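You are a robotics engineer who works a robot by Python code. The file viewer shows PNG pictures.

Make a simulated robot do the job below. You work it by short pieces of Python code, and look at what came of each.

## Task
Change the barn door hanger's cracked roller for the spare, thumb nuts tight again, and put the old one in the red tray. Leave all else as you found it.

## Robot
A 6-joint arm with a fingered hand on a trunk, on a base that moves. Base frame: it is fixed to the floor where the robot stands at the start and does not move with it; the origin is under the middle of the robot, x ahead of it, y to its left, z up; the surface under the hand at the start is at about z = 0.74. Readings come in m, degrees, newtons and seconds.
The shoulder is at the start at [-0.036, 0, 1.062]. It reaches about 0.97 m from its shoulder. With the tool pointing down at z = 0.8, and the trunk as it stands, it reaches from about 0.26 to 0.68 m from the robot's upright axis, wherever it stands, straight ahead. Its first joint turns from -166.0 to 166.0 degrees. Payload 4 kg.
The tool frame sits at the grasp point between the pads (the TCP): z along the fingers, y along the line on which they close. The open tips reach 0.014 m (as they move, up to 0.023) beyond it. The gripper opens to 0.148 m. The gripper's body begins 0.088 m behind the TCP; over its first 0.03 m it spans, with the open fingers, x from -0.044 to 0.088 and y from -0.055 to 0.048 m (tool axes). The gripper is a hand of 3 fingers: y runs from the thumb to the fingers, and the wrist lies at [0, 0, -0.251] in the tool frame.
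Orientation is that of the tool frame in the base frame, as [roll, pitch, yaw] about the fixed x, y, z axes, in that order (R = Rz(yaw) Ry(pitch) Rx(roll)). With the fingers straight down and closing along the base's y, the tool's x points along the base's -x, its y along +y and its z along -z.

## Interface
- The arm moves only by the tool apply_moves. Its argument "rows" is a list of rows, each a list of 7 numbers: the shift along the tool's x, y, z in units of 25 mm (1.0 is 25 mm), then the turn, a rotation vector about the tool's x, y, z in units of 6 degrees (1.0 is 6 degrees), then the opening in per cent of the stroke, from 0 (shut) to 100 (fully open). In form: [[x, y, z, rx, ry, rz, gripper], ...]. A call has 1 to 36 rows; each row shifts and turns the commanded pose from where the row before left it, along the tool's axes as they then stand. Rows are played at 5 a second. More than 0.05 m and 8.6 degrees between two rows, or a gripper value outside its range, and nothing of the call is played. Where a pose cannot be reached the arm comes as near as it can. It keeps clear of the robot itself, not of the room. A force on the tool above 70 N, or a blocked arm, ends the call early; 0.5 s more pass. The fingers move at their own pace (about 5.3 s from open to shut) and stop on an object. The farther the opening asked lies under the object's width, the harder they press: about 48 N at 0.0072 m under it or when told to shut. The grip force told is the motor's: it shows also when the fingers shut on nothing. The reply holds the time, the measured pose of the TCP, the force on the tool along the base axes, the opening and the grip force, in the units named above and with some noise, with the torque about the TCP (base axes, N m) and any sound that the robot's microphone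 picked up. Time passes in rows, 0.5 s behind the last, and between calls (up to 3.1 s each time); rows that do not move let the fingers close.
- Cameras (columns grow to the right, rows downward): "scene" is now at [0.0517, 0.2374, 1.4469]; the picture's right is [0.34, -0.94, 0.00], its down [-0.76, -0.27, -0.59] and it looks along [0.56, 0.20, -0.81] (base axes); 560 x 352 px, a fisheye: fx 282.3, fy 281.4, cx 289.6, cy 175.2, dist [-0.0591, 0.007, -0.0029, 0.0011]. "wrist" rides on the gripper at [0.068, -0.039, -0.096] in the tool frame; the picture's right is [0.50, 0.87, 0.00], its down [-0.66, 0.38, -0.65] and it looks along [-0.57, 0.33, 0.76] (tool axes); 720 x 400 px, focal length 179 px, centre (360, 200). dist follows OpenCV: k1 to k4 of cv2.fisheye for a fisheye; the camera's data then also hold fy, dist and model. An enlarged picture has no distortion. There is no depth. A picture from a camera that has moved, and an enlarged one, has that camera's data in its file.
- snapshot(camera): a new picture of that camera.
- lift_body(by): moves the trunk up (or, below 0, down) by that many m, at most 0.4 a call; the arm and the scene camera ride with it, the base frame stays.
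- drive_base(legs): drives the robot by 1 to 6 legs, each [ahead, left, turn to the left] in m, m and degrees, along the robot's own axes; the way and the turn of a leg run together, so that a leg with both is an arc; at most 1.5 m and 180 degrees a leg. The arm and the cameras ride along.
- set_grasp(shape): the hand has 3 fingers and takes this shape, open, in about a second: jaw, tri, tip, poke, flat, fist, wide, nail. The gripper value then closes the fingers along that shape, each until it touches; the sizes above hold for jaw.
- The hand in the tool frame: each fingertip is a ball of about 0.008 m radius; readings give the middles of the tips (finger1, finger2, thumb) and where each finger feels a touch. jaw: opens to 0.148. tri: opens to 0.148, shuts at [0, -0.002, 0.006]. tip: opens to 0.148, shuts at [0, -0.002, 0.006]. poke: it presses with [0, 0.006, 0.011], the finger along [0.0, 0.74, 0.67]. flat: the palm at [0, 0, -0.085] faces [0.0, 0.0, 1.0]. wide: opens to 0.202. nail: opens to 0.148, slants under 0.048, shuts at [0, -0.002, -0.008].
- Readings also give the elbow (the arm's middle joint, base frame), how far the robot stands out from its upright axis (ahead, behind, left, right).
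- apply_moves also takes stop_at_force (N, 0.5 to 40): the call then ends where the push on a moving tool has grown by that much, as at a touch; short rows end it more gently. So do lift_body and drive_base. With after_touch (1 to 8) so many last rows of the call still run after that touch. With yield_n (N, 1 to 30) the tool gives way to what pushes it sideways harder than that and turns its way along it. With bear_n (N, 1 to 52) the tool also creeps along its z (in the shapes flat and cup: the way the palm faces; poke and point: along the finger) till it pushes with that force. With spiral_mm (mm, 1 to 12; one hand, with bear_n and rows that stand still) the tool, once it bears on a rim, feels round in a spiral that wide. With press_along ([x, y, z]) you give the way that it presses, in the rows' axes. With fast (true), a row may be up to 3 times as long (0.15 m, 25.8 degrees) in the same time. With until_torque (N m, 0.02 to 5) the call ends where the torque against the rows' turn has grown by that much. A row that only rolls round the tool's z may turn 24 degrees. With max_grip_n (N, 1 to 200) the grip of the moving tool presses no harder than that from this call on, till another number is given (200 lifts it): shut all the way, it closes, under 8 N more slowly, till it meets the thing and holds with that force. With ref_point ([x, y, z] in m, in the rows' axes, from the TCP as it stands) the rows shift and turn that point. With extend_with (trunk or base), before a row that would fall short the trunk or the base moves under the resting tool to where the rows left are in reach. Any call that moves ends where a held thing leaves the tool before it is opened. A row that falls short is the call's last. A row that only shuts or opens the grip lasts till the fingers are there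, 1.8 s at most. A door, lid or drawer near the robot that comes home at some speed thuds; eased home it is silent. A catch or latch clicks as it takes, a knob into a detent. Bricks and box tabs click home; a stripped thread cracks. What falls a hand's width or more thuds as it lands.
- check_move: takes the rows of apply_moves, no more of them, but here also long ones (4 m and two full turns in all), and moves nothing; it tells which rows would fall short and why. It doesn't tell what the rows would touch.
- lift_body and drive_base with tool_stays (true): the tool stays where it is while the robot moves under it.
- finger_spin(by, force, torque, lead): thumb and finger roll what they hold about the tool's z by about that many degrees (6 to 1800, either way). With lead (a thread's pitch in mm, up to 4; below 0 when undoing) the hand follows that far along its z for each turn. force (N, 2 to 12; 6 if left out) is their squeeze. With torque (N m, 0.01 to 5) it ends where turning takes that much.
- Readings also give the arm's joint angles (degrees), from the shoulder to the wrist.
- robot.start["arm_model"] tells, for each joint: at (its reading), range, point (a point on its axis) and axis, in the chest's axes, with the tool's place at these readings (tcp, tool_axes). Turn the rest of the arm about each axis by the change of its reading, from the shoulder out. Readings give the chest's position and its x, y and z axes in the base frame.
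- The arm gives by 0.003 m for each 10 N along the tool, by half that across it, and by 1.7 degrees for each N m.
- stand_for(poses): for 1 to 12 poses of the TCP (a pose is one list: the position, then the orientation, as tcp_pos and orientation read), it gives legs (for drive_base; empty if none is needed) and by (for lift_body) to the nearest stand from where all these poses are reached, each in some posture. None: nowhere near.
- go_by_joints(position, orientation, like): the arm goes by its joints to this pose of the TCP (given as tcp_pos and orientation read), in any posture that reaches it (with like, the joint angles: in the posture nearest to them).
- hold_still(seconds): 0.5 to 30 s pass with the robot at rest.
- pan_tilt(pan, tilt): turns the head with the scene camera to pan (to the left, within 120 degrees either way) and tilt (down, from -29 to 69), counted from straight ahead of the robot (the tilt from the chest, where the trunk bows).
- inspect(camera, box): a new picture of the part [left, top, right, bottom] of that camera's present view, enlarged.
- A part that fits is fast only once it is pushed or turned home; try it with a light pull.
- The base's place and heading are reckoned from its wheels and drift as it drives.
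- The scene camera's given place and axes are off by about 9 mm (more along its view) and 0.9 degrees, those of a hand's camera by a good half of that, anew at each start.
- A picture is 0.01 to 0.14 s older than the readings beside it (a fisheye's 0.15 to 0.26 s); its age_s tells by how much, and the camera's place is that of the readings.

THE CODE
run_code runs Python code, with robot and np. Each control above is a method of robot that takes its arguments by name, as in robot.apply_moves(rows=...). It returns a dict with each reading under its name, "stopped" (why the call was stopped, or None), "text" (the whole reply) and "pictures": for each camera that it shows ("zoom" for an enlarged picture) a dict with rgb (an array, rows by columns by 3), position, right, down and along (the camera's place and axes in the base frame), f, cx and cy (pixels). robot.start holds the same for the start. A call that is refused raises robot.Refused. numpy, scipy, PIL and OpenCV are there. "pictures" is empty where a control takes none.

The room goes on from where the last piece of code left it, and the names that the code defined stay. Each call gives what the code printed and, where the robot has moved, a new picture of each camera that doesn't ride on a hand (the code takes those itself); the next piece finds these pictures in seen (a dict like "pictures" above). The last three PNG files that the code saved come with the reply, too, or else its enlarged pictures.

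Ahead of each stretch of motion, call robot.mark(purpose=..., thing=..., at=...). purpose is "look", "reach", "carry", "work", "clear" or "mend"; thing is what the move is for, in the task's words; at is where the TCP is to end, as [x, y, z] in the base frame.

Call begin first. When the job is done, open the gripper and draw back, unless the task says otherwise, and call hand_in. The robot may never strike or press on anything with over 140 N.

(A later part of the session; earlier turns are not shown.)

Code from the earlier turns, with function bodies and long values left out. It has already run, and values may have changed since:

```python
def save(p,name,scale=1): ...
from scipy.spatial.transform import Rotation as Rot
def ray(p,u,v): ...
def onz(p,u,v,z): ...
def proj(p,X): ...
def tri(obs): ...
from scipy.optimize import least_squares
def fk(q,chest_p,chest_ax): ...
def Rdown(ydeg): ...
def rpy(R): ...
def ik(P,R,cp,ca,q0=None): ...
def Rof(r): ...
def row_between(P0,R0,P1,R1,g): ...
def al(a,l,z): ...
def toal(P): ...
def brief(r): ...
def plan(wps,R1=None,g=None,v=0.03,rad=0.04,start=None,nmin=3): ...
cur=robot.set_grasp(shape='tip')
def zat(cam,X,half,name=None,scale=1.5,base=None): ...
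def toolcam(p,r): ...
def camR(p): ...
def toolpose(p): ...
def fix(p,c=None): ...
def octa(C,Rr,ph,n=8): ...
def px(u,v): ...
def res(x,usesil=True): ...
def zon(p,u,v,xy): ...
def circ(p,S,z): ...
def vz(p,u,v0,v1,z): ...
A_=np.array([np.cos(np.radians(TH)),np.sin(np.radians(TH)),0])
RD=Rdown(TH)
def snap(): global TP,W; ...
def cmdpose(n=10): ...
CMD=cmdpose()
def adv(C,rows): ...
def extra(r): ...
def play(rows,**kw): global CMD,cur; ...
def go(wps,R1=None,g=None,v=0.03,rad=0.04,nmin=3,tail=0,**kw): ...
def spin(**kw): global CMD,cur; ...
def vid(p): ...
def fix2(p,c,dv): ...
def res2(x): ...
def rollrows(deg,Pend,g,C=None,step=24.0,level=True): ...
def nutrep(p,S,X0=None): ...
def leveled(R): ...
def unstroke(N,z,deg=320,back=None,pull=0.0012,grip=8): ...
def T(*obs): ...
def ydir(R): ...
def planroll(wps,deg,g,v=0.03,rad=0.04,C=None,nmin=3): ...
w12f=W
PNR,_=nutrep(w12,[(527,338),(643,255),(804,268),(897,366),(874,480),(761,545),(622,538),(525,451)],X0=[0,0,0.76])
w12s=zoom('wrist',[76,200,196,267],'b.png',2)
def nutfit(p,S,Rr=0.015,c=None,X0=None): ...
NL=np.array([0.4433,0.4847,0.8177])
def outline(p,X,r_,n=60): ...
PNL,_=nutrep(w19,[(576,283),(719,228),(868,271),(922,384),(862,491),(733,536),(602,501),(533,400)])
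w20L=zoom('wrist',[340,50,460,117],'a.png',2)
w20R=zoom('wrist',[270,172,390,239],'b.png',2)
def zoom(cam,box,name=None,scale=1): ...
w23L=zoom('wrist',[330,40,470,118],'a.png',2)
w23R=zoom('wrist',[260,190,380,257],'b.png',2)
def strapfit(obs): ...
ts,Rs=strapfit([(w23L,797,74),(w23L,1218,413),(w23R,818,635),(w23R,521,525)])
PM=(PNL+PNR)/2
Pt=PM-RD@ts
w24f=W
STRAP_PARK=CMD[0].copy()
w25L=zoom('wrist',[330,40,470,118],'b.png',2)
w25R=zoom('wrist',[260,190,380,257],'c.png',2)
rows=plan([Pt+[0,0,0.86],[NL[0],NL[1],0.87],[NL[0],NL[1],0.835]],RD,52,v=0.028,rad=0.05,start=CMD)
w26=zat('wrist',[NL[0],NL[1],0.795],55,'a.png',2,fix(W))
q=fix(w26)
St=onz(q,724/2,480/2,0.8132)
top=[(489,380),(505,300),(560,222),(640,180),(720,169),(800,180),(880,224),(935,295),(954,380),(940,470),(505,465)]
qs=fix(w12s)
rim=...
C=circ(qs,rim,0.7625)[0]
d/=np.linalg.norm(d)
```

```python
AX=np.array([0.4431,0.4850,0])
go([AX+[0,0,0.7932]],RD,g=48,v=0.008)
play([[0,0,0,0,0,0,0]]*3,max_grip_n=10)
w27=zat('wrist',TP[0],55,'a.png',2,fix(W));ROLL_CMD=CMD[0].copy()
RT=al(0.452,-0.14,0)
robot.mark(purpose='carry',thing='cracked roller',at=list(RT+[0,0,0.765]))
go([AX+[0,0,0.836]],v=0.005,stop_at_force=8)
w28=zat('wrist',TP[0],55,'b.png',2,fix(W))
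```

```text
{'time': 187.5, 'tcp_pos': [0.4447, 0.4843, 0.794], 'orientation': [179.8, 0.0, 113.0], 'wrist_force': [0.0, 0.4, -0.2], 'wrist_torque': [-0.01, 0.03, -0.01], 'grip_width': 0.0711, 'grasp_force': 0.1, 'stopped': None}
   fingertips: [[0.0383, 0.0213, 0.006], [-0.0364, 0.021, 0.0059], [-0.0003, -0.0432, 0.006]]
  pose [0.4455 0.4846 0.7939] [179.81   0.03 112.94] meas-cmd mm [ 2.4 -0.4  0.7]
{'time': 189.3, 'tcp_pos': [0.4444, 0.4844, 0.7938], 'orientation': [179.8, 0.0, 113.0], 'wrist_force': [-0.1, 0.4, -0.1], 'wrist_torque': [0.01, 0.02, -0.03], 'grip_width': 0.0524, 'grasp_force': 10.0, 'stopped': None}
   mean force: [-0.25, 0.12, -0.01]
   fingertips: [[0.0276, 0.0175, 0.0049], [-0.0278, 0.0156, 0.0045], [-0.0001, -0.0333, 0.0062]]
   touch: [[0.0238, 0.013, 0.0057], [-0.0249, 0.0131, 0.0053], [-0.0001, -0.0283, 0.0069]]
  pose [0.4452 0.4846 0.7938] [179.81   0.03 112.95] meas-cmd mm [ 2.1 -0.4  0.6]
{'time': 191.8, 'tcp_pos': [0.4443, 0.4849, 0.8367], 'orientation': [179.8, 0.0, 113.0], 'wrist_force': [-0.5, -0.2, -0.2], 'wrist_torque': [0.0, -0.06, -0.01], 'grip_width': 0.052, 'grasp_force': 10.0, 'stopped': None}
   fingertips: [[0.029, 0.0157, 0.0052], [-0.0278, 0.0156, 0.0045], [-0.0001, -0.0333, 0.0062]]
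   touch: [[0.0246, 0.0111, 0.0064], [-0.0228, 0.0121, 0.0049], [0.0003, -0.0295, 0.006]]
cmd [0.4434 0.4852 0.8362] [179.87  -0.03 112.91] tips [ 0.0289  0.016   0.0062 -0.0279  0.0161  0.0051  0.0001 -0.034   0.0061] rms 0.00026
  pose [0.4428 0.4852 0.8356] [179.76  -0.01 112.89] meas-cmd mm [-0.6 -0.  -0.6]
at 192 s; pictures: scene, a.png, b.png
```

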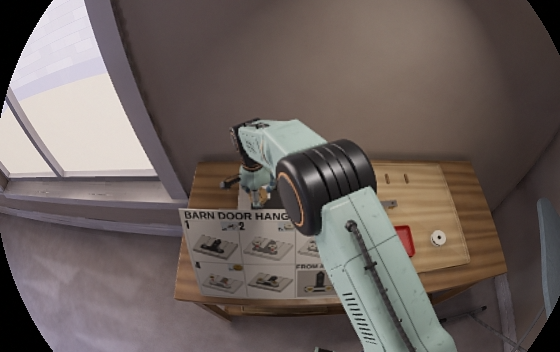

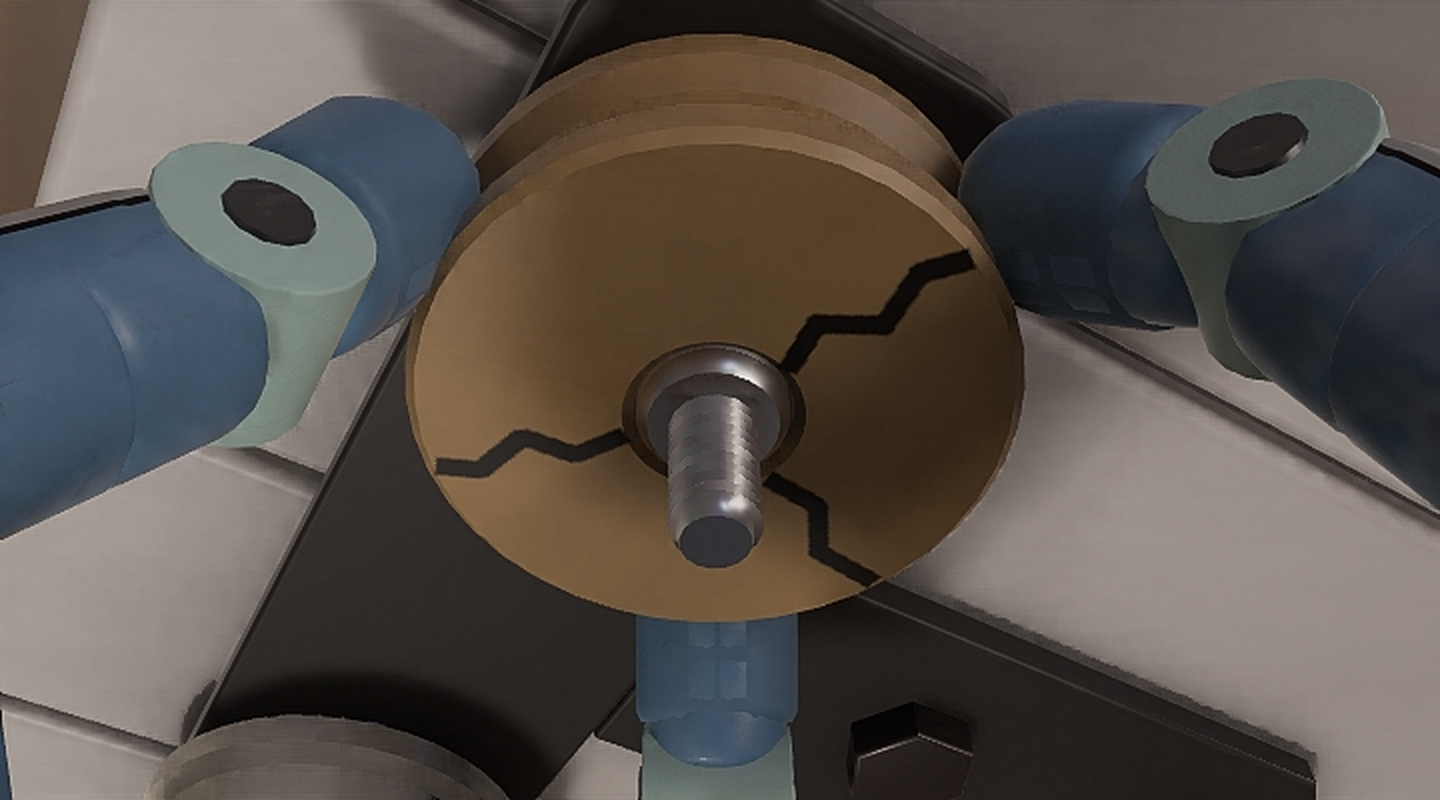

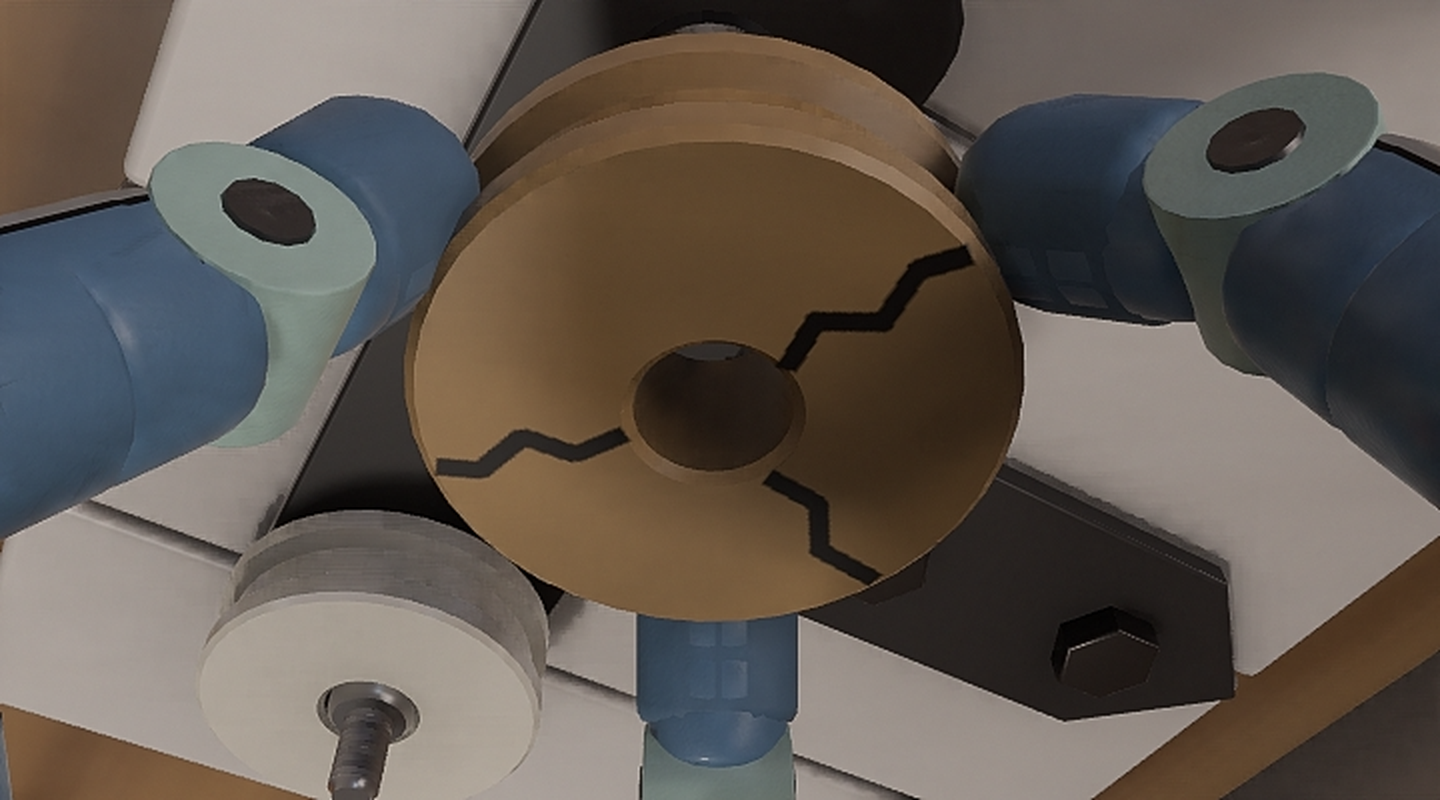

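```python
go([AX+[0,0,0.868],al(0.595,-0.11,0.86),RT+[0,0,0.835],RT+[0,0,0.805]],RD,v=0.026,rad=0.07)
w29f=W;save(W,'a.png',2)
s29=zat('scene',RT+[0,0,0.77],32,'b.png',2)
```

```text
{'time': 196.5, 'tcp_pos': [0.4697, 0.0483, 0.8033], 'orientation': [-179.9, 0.1, 112.9], 'wrist_force': [0.3, -0.9, -0.6], 'wrist_torque': [0.02, 0.0, -0.01], 'grip_width': 0.052, 'grasp_force': 9.8, 'stopped': None}
   fingertips: [[0.029, 0.0157, 0.0052], [-0.0279, 0.0157, 0.0067], [-0.0001, -0.0333, 0.0062]]
   touch: [[0.0244, 0.0117, 0.0063], [-0.0239, 0.0122, 0.0057], [-0.0002, -0.0284, 0.0068]]
  pose [0.4703 0.0484 0.8037] [-179.92    0.09  112.92] meas-cmd mm [-0.5  1.5 -1.3]
at 197 s; pictures: scene, a.png, b.png
```

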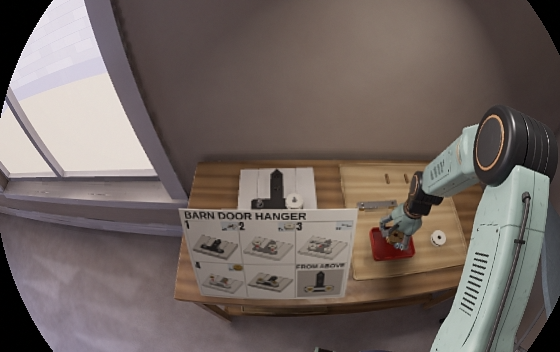

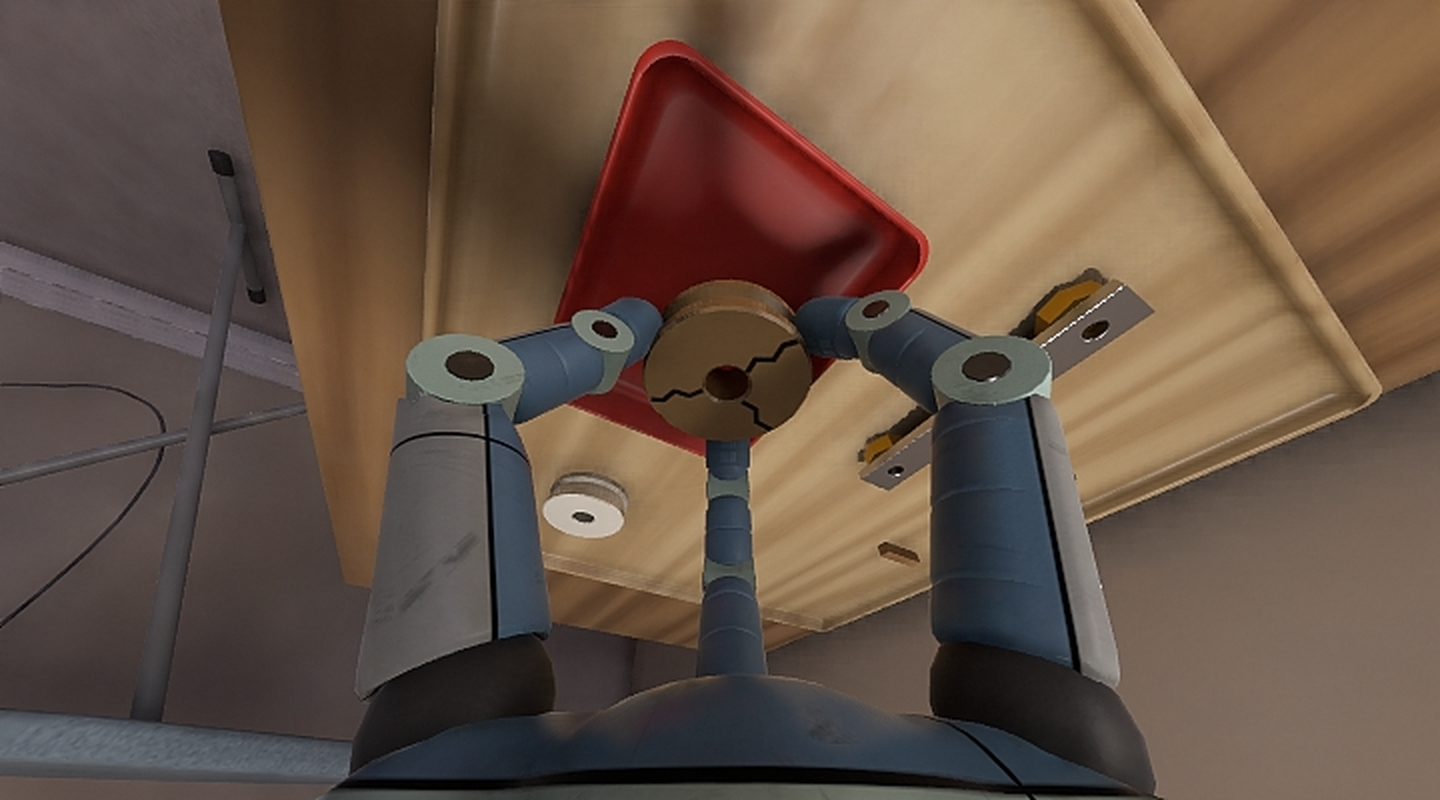

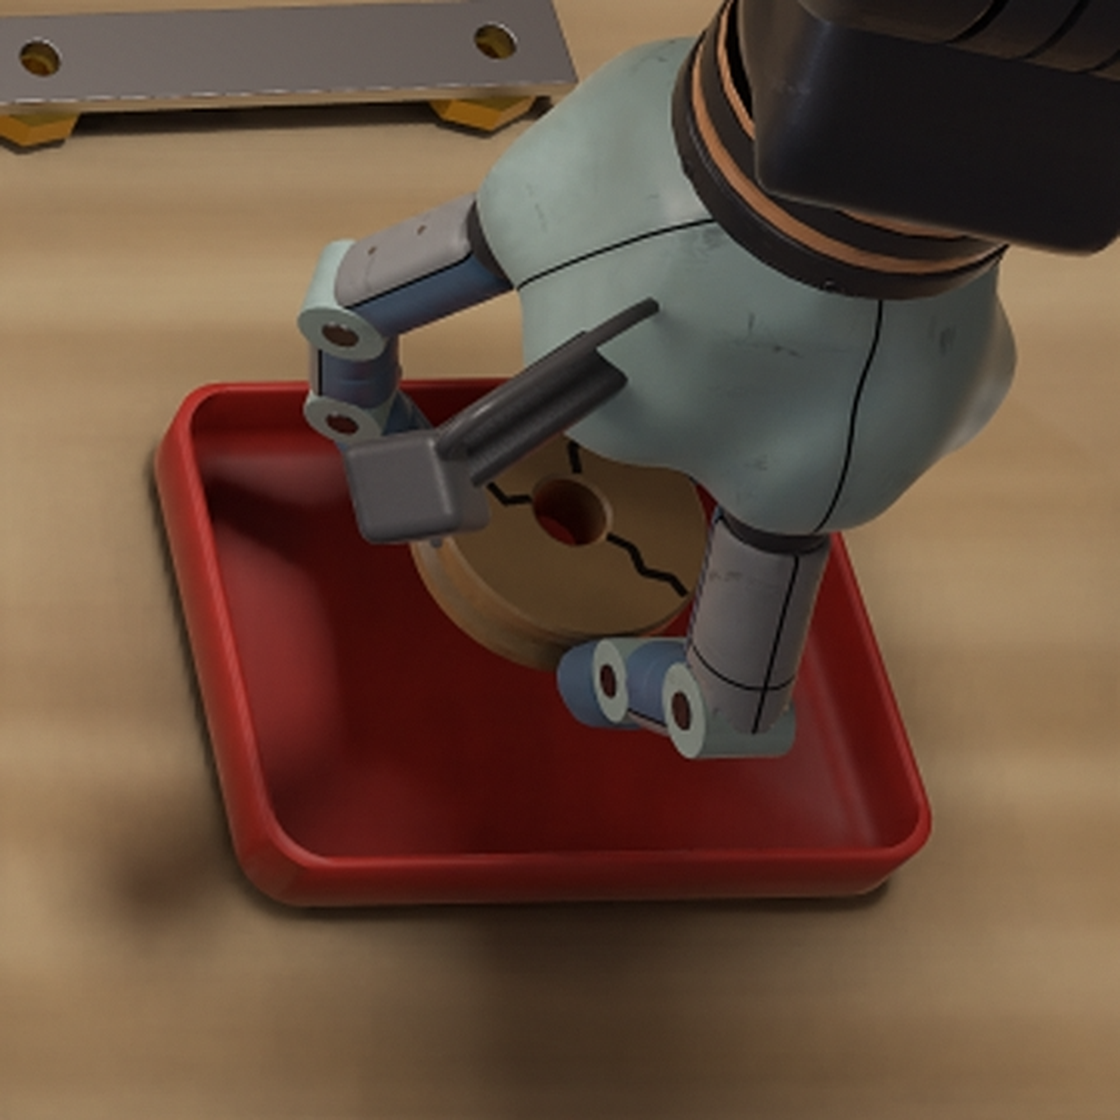

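```python
q=fix(w29f);q24=fix(w24f)
for z in (0.766,0.77,0.774):
    print(z,'near',toal(onz(q,600/2,200/2,z))[0].round(4),'left',toal(onz(q,800/2,150/2,z))[1].round(4),'far',toal(onz(q,908/2,277/2,z))[0].round(4),toal(onz(q24,392/2,250/2,z))[0].round(4),'right',toal(onz(q,640/2,430/2,z))[1].round(4),toal(onz(q24,200/2,370/2,z))[1].round(4))
print(T((q,582,517,2),(q24,295,506,2),(fix(w12f),263,491,2)),onz(q,582/2,517/2,0.764))
```

```text
0.766 near 0.3911 left -0.0754 far 0.5004 0.4923 right -0.2156 -0.2198
0.77 near 0.3918 left -0.0754 far 0.4978 0.4947 right -0.2114 -0.2137
0.774 near 0.3924 left -0.0754 far 0.4951 0.4972 right -0.2071 -0.2075
(array([ 0.4399, -0.3229,  0.7635]), [0.0008, 0.0008, 0.0012]) [ 0.5296 -0.1239  0.764 ]
at 197 s; pictures: none, as the robot has not moved
```

```python
RT=al(0.455,-0.142,0)
go([RT+[0,0,0.78],RT+[0,0,0.758]],RD,v=0.004,stop_at_force=2.0)
w30=zat('wrist',TP[0],90,'b.png',2,fix(W))
assert cur['stopped'] and CMD[0][2]<0.769
robot.mark(purpose='clear',thing='cracked roller',at=list(CMD[0]))
play([[0,0,0,0,0,0,42]])
SP=al(0.440,-0.3225,0)
robot.mark(purpose='reach',thing='spare roller',at=list(SP+[0,0,0.761]))
rows=plan([RT+[0,0,0.83],SP+[0,0,0.83],SP+[0,0,0.798]],RD,50,v=0.02,rad=0.03,start=CMD)
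for k in range(len(rows)//2):
    if adv(CMD,rows[:k])[0][2]<0.79: rows[k][6]=42
play(rows)
w31f=W;w31=zat('wrist',SP+[0,0,0.764],55,'a.png',2,fix(W))
```

```text
{'time': 199.3, 'tcp_pos': [0.4747, 0.0463, 0.7658], 'orientation': [-179.9, 0.1, 112.9], 'wrist_force': [0.5, -0.5, 0.5], 'wrist_torque': [-0.01, -0.04, -0.02], 'grip_width': 0.0521, 'grasp_force': 9.6, 'stopped': "stopped in row 11: the force on the tool changed by as much as was asked; the commanded pose now lies on the row's line, as far along as the tool got"}
   fingertips: [[0.029, 0.0157, 0.0052], [-0.0279, 0.0157, 0.0067], [0.0001, -0.0344, 0.0054]]
   touch: [[0.0237, 0.0124, 0.0062], [-0.0241, 0.0117, 0.0061], [0.0001, -0.0291, 0.0048]]
   stopped in row 11: the force on the tool changed by as much as was asked; the commanded pose now lies on the row's line, as far along as the tool got
cmd [0.4739 0.0463 0.7652] [-179.86   -0.05  112.93] tips [ 0.029   0.016   0.0062 -0.0281  0.0159  0.0061  0.0002 -0.034   0.0052] rms 0.00028
  pose [0.4731 0.0455 0.7647] [-179.86    0.14  113.02] meas-cmd mm [-0.9 -0.7 -0.5]
{'time': 200.5, 'tcp_pos': [0.4747, 0.0463, 0.7658], 'orientation': [-179.9, 0.1, 112.9], 'wrist_force': [0.5, -0.4, 0.0], 'wrist_torque': [-0.01, 0.01, 0.0], 'grip_width': 0.0614, 'grasp_force': 0.1, 'stopped': None}
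   mean force: [0.18, -0.12, 0.27]
   fingertips: [[0.0333, 0.0182, 0.0062], [-0.0331, 0.0191, 0.006], [0.0, -0.0388, 0.0054]]
  pose [0.473  0.0455 0.7645] [-179.83    0.13  113.02] meas-cmd mm [-0.9 -0.7 -0.6]
{'time': 203.5, 'tcp_pos': [0.5307, -0.125, 0.7957], 'orientation': [-179.8, 0.1, 112.9], 'wrist_force': [-0.1, 1.3, -0.1], 'wrist_torque': [-0.01, 0.03, -0.01], 'grip_width': 0.0733, 'grasp_force': 0.1, 'stopped': None}
   fingertips: [[0.0375, 0.022, 0.0066], [-0.0392, 0.0222, 0.0058], [0.0001, -0.0432, 0.0062]]
  pose [ 0.53   -0.1246  0.7961] [-179.85    0.17  112.92] meas-cmd mm [-0.8  1.2 -1.9]
at 204 s; pictures: scene, b.png, a.png
```

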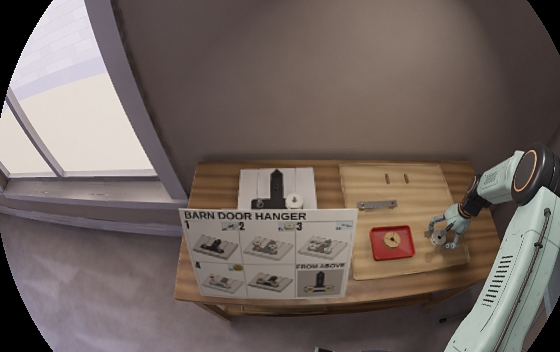

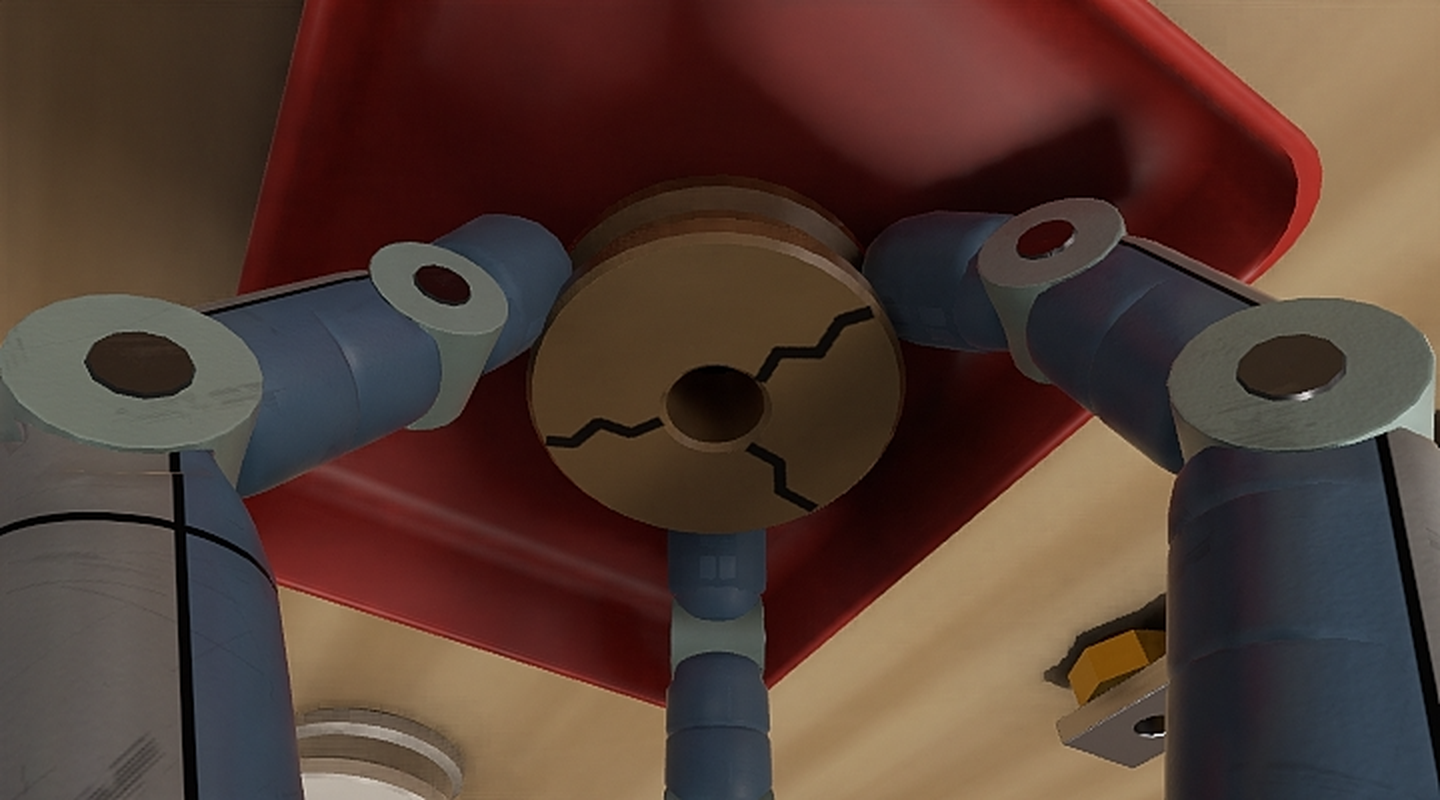

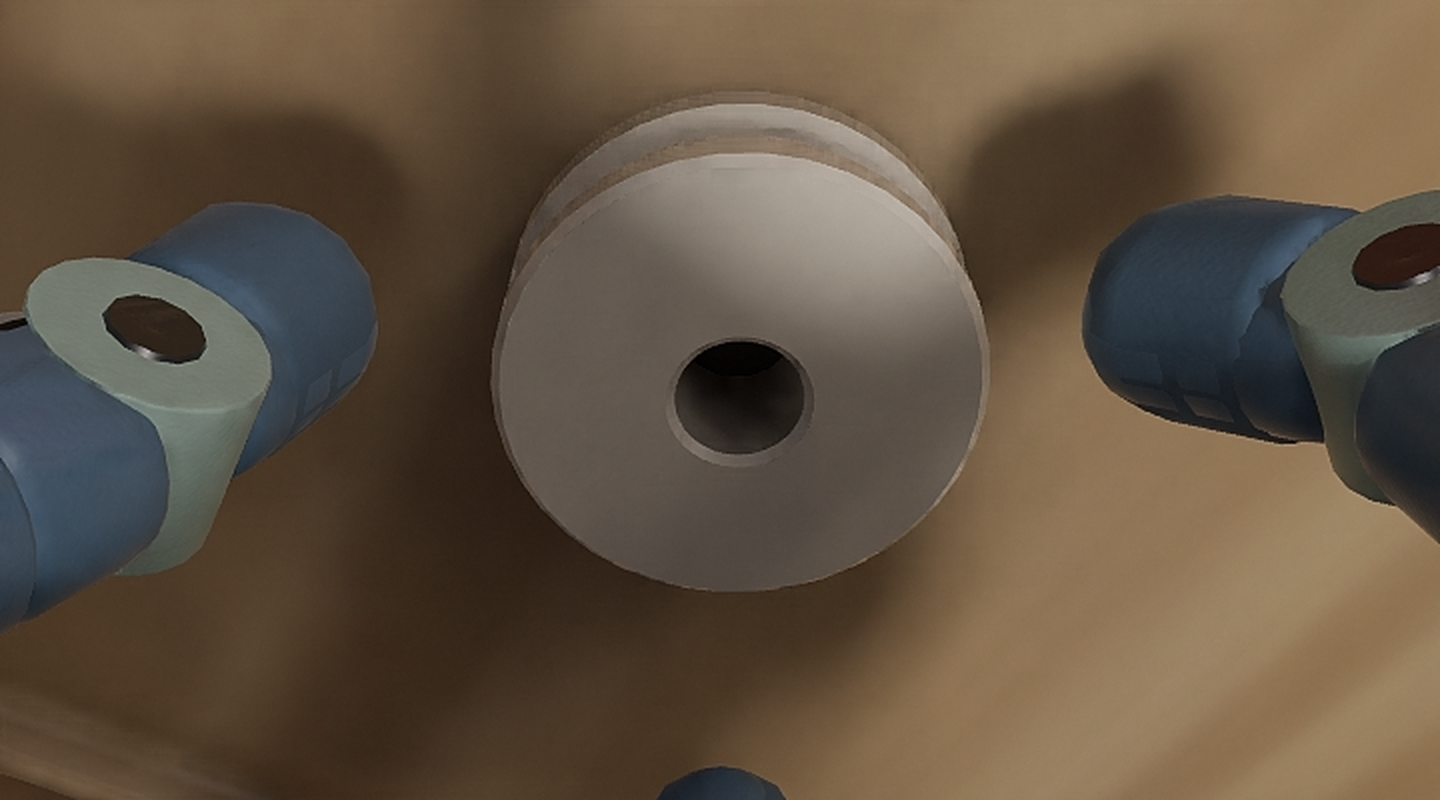

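```python
from scipy.optimize import brentq
def circfit(p,S,Rr):
    q=fix(p);P,R=toolpose(p)
    def g(z):
        Q=np.array([onz(q,u/2,v/2,z)[:2] for u,v in S]);s=np.linalg.lstsq(np.c_[2*Q,np.ones(len(Q))],(Q**2).sum(1),rcond=None)[0];return np.sqrt(s[2]+s[0]**2+s[1]**2)-Rr
    z=brentq(g,P[2]-0.15,P[2]+0.05);C,r_,e=circ(q,S,z);print('circle',C,e,'in tool',R.T@(C-P));return C,R.T@(C-P)
circfit(w27,[(405,370),(715,126),(1025,375),(715,622),(945,535),(500,548),(440,258),(990,250)],0.028)
C,inT=circfit(w31,[(491,378),(745,153),(990,375),(738,592),(930,512),(550,508),(540,250),(950,258)],0.028)
SP=np.array([C[0],C[1],0]);print(circ(fix(w31),[(667,402),(741,337),(814,402),(740,467)],C[2]+0.001))
go([SP+[0,0,0.7612]],RD,g=48,v=0.008)
play([[0,0,0,0,0,0,0]]*3,max_grip_n=10)
w32=zat('wrist',TP[0],55,'a.png',2,fix(W))
```

```text
circle [0.4444 0.4846 0.7962] 0.00024 in tool [ 0.0003 -0.0008 -0.0024]
circle [ 0.5332 -0.1247  0.762 ] 0.00028 in tool [-0.0012  0.003   0.0341]
(array([ 0.5332, -0.1247,  0.763 ]), np.float64(0.00839), np.float64(6e-05))
{'time': 204.9, 'tcp_pos': [0.5338, -0.1258, 0.7613], 'orientation': [-179.9, 0.1, 112.9], 'wrist_force': [0.6, 0.0, 0.0], 'wrist_torque': [0.01, 0.0, 0.02], 'grip_width': 0.0716, 'grasp_force': 0.1, 'stopped': None}
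   fingertips: [[0.0379, 0.0216, 0.0048], [-0.0367, 0.0216, 0.0061], [0.0005, -0.0423, 0.0055]]
  pose [ 0.5344 -0.125   0.7589] [-179.85    0.09  112.98] meas-cmd mm [ 1.2 -0.3 -2.3]
{'time': 206.6, 'tcp_pos': [0.5336, -0.1258, 0.7612], 'orientation': [-179.9, 0.1, 112.9], 'wrist_force': [0.4, 0.0, 0.3], 'wrist_torque': [0.02, 0.0, 0.0], 'grip_width': 0.0517, 'grasp_force': 10.6, 'stopped': None}
   mean force: [0.1, 0.03, -0.06]
   fingertips: [[0.0299, 0.0177, 0.0049], [-0.028, 0.0153, 0.0052], [0.0001, -0.0324, 0.0061]]
   touch: [[0.0242, 0.0143, 0.0055], [-0.0228, 0.0129, 0.0048], [0.0001, -0.0282, 0.0059]]
  pose [ 0.5342 -0.125   0.7588] [-179.85    0.09  112.98] meas-cmd mm [ 1.  -0.3 -2.4]
at 207 s; pictures: scene, a.png
```

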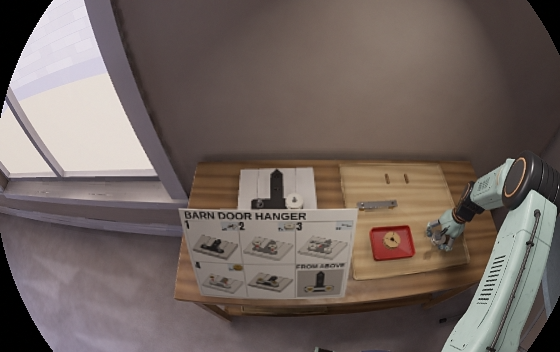

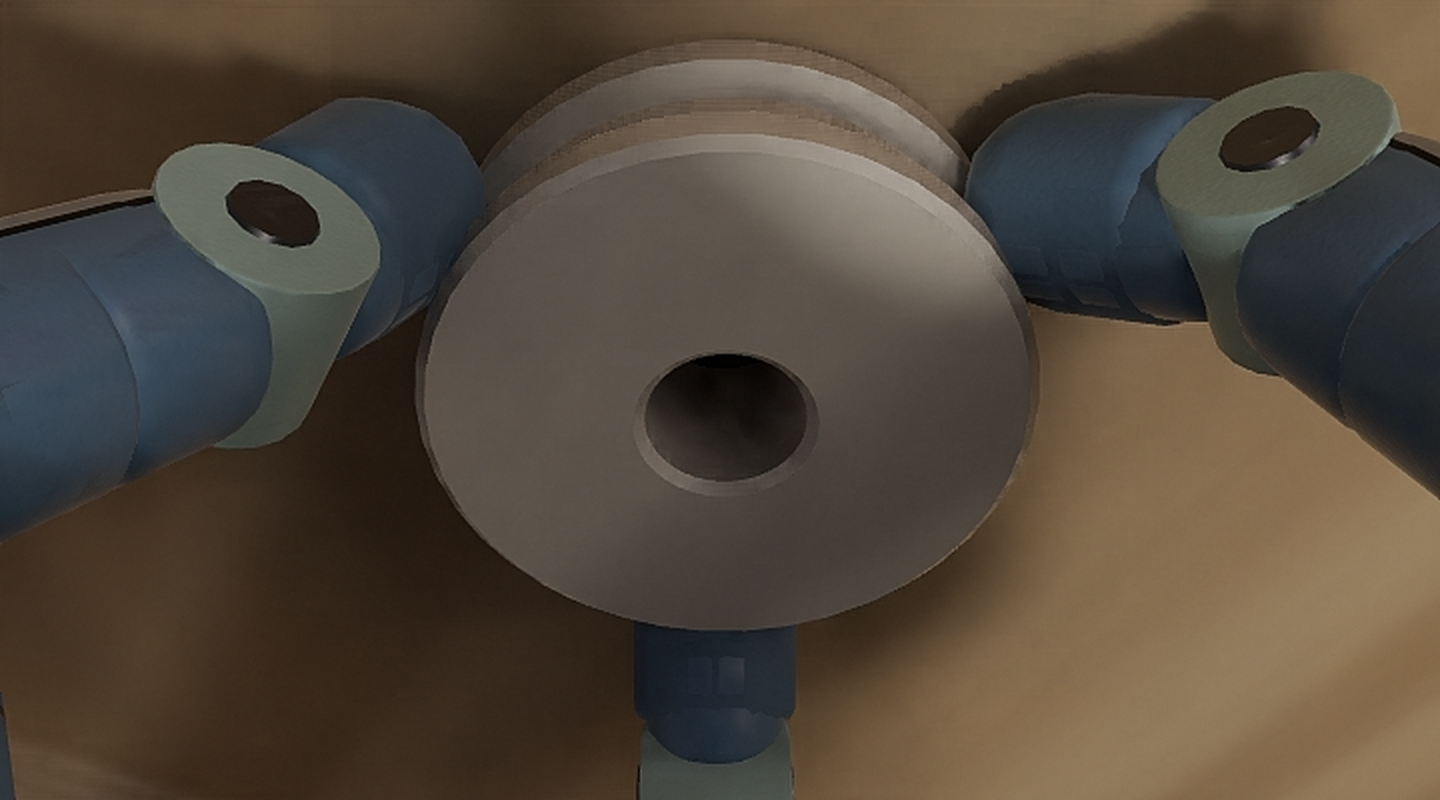

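```python
C,inT=circfit(w32,[(416,380),(727,134),(1040,382),(726,631),(960,541),(510,555),(452,265),(1003,258)],0.028)
Pt=np.array([0.4434,0.4850,0])-RD@inT;Pt[2]=0;print(Pt)
robot.mark(purpose='carry',thing='spare roller',at=list(Pt+[0,0,0.793]))
go([SP+[0,0,0.83],al(0.597,-0.11,0.86),Pt+[0,0,0.868],Pt+[0,0,0.836]],RD,v=0.028,rad=0.07)
w33=zat('wrist',TP[0],55,'a.png',2,fix(W))
s33=zoom('scene',[235,175,285,220],'c.png',2)
```

```text
circle [ 0.5342 -0.1242  0.7622] 0.00027 in tool [ 0.0006  0.0003 -0.0033]
[0.4434 0.4843 0.    ]
{'time': 212.1, 'tcp_pos': [0.4428, 0.4836, 0.8345], 'orientation': [-180.0, -0.2, 112.9], 'wrist_force': [-0.6, -0.3, -0.6], 'wrist_torque': [-0.03, -0.01, -0.02], 'grip_width': 0.0517, 'grasp_force': 9.6, 'stopped': None}
   fingertips: [[0.0299, 0.0177, 0.0049], [-0.0281, 0.0158, 0.0064], [0.0001, -0.0324, 0.0061]]
   touch: [[0.024, 0.0146, 0.0047], [-0.0228, 0.0131, 0.0063], [0.0014, -0.0282, 0.0055]]
  pose [0.4434 0.4839 0.8357] [-179.9     0.05  112.84] meas-cmd mm [ 0.  -0.4 -0.3]
at 212 s; pictures: scene, a.png, c.png
```

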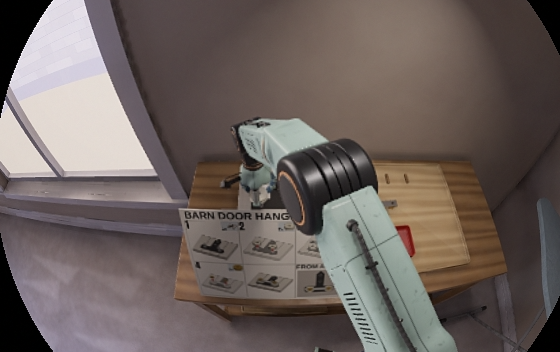

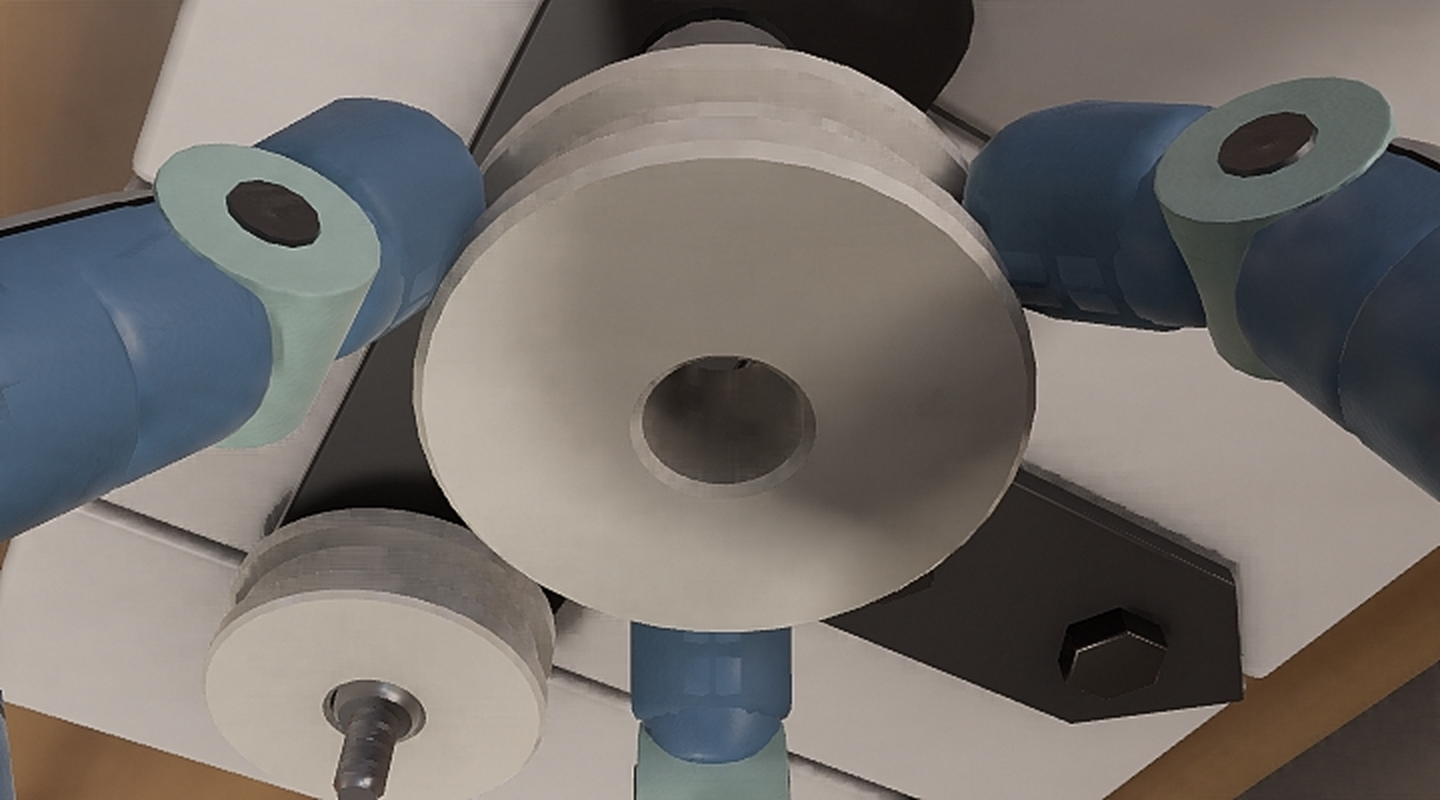

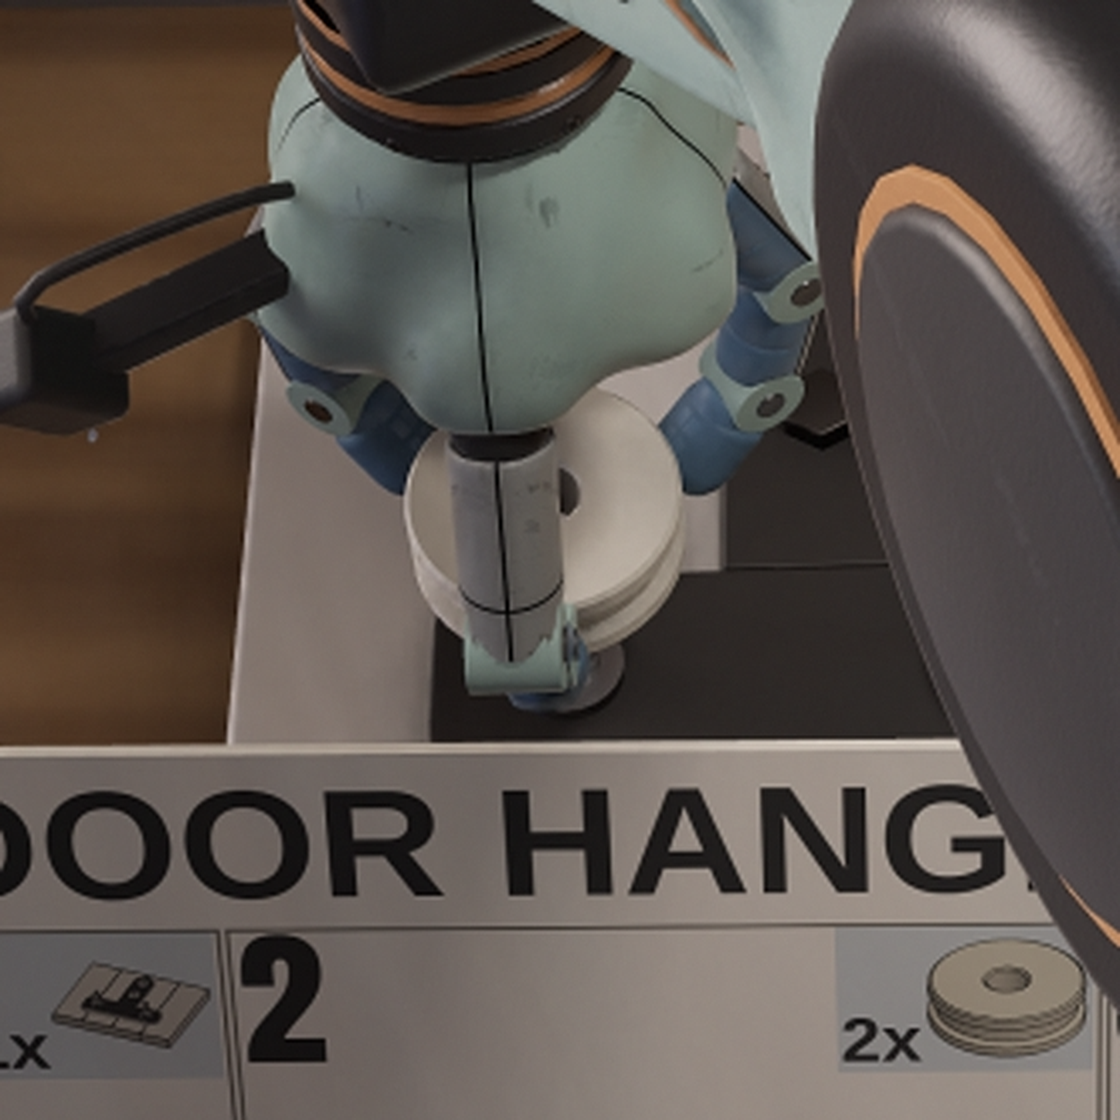

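```python
_,t_old=circfit(w28,[(404,368),(714,124),(1024,370),(714,621),(945,533),(500,548),(438,258),(990,247)],0.028)
_,t_new=circfit(w33,[(413,385),(725,140),(1037,387),(722,632),(960,541),(510,560),(450,270),(1000,263)],0.028)
def rel(p,u,v,z):
    P,R=toolpose(p);return R.T@(onz(fix(p),u/2,v/2,z)-P)
b_old=rel(w28,1066,720,0.771);b_new=rel(w33,1073,722,0.771);c_old=rel(w28,368,712,0.7965);c_new=rel(w33,374,711,0.7965)
print(b_new-b_old,c_new-c_old,t_new-t_old)
d=((b_new-b_old)+(c_new-c_old))/2-(t_new-t_old);d[2]=0;d=RD@d;print(d)
Pt=CMD[0]+d;Pt[2]=0
go([Pt+[0,0,0.826],Pt+[0,0,0.788]],RD,v=0.003,rad=0.005,stop_at_force=4)
w34=zat('wrist',TP[0],55,'a.png',2,fix(W))
```

```text
circle [0.4418 0.4852 0.838 ] 0.00025 in tool [ 0.0005 -0.0009 -0.0025]
circle [0.4436 0.4841 0.8389] 0.00021 in tool [ 0.0001  0.0003 -0.0032]
[ 0.0007  0.0011 -0.0005] [0.0004 0.0008 0.0003] [-0.0003  0.0012 -0.0008]
[-0.0006  0.0007  0.    ]
{'time': 216.0, 'tcp_pos': [0.4425, 0.4841, 0.7926], 'orientation': [-180.0, -0.2, 112.9], 'wrist_force': [-1.3, -0.7, 0.7], 'wrist_torque': [0.01, 0.03, 0.04], 'grip_width': 0.0517, 'grasp_force': 10.2, 'stopped': "stopped in row 17: the force on the tool changed by as much as was asked; the commanded pose now lies on the row's line, as far along as the tool got"}
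   fingertips: [[0.0299, 0.0177, 0.0049], [-0.0281, 0.0158, 0.0064], [0.0001, -0.0324, 0.0061]]
   touch: [[0.0238, 0.0143, 0.0048], [-0.0229, 0.0131, 0.0064], [0.0009, -0.0282, 0.005]]
   stopped in row 17: the force on the tool changed by as much as was asked; the commanded pose now lies on the row's line, as far along as the tool got
cmd [0.4431 0.4847 0.7912] [179.93   0.02 112.91] tips [ 0.0289  0.0172  0.0049 -0.028   0.0162  0.0059  0.     -0.033   0.0059] rms 0.00025
  pose [0.4426 0.4854 0.7911] [-179.98   -0.09  112.93] meas-cmd mm [-0.5  0.7 -0.1]
at 216 s; pictures: scene, a.png
```

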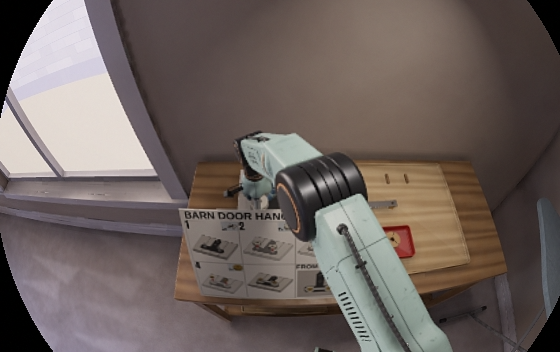

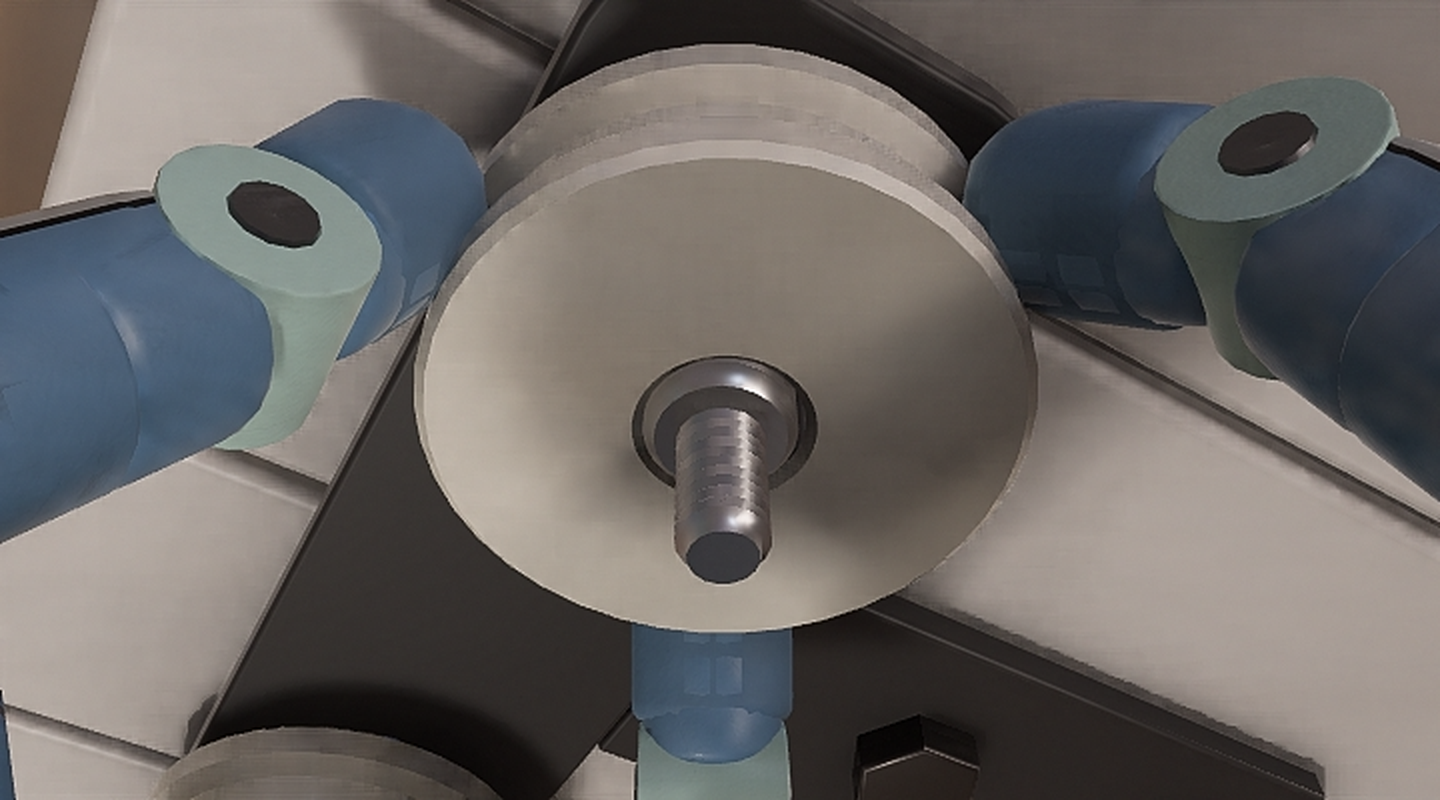

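```python
ts,Rs=strapfit([(w25L,800,76),(w25L,1210,411),(w25R,817,623),(w25R,520,527)])
SC=STRAP_PARK+RD@ts;print(SC)
robot.mark(purpose='clear',thing='spare roller',at=list(CMD[0]))
play([[0,0,0,0,0,0,46]])
Pg=SC+0.008*A_;Pg[2]=0
robot.mark(purpose='reach',thing='strap of the hanger',at=list(Pg+[0,0,0.766]))
rows=plan([Pt+[0,0,0.868],Pg+[0,0,0.85],Pg+[0,0,0.788]],RD,35,v=0.028,rad=0.04,start=CMD)
for k in range(len(rows)//2):
    if adv(CMD,rows[:k])[0][2]<0.825: rows[k][6]=46
play(rows)
w35L=zoom('wrist',[330,40,470,118],'a.png',2);w35R=zoom('wrist',[260,180,380,247],'b.png',2)
s35=zoom('scene',[245,165,305,220],'c.png',2)
```

```text
strap in tool [ 0.0006 -0.0093  0.0044] rot [ 0.13 -0.37 -0.17] fit 0.4 holes world [array([0.5678, 0.1704, 0.7626]), array([0.6108, 0.0692, 0.7632])]
[0.5884 0.1206 0.7639]
{'time': 217.0, 'tcp_pos': [0.4435, 0.4845, 0.7912], 'orientation': [-180.0, -0.2, 112.9], 'wrist_force': [-0.1, 1.1, -0.3], 'wrist_torque': [0.01, 0.0, 0.0], 'grip_width': 0.0677, 'grasp_force': 0.0, 'stopped': None}
   mean force: [0.06, -0.25, 0.6]
   fingertips: [[0.0361, 0.0213, 0.0059], [-0.036, 0.02, 0.0063], [-0.0003, -0.042, 0.0063]]
  pose [0.4423 0.4849 0.7902] [-179.92   -0.11  112.9 ] meas-cmd mm [-0.8  0.2 -1. ]
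{'time': 221.1, 'tcp_pos': [0.5972, 0.1253, 0.7877], 'orientation': [-180.0, -0.2, 112.9], 'wrist_force': [-0.7, -0.2, 0.4], 'wrist_torque': [-0.01, 0.0, 0.0], 'grip_width': 0.0511, 'grasp_force': 0.1, 'stopped': None}
   fingertips: [[0.0295, 0.0166, 0.0058], [-0.0296, 0.0171, 0.0063], [0.0006, -0.0339, 0.0057]]
  pose [0.5956 0.1247 0.7877] [-179.89   -0.12  112.92] meas-cmd mm [-0.2  1.1 -0.3]
at 221 s; pictures: scene, a.png, b.png, c.png
```

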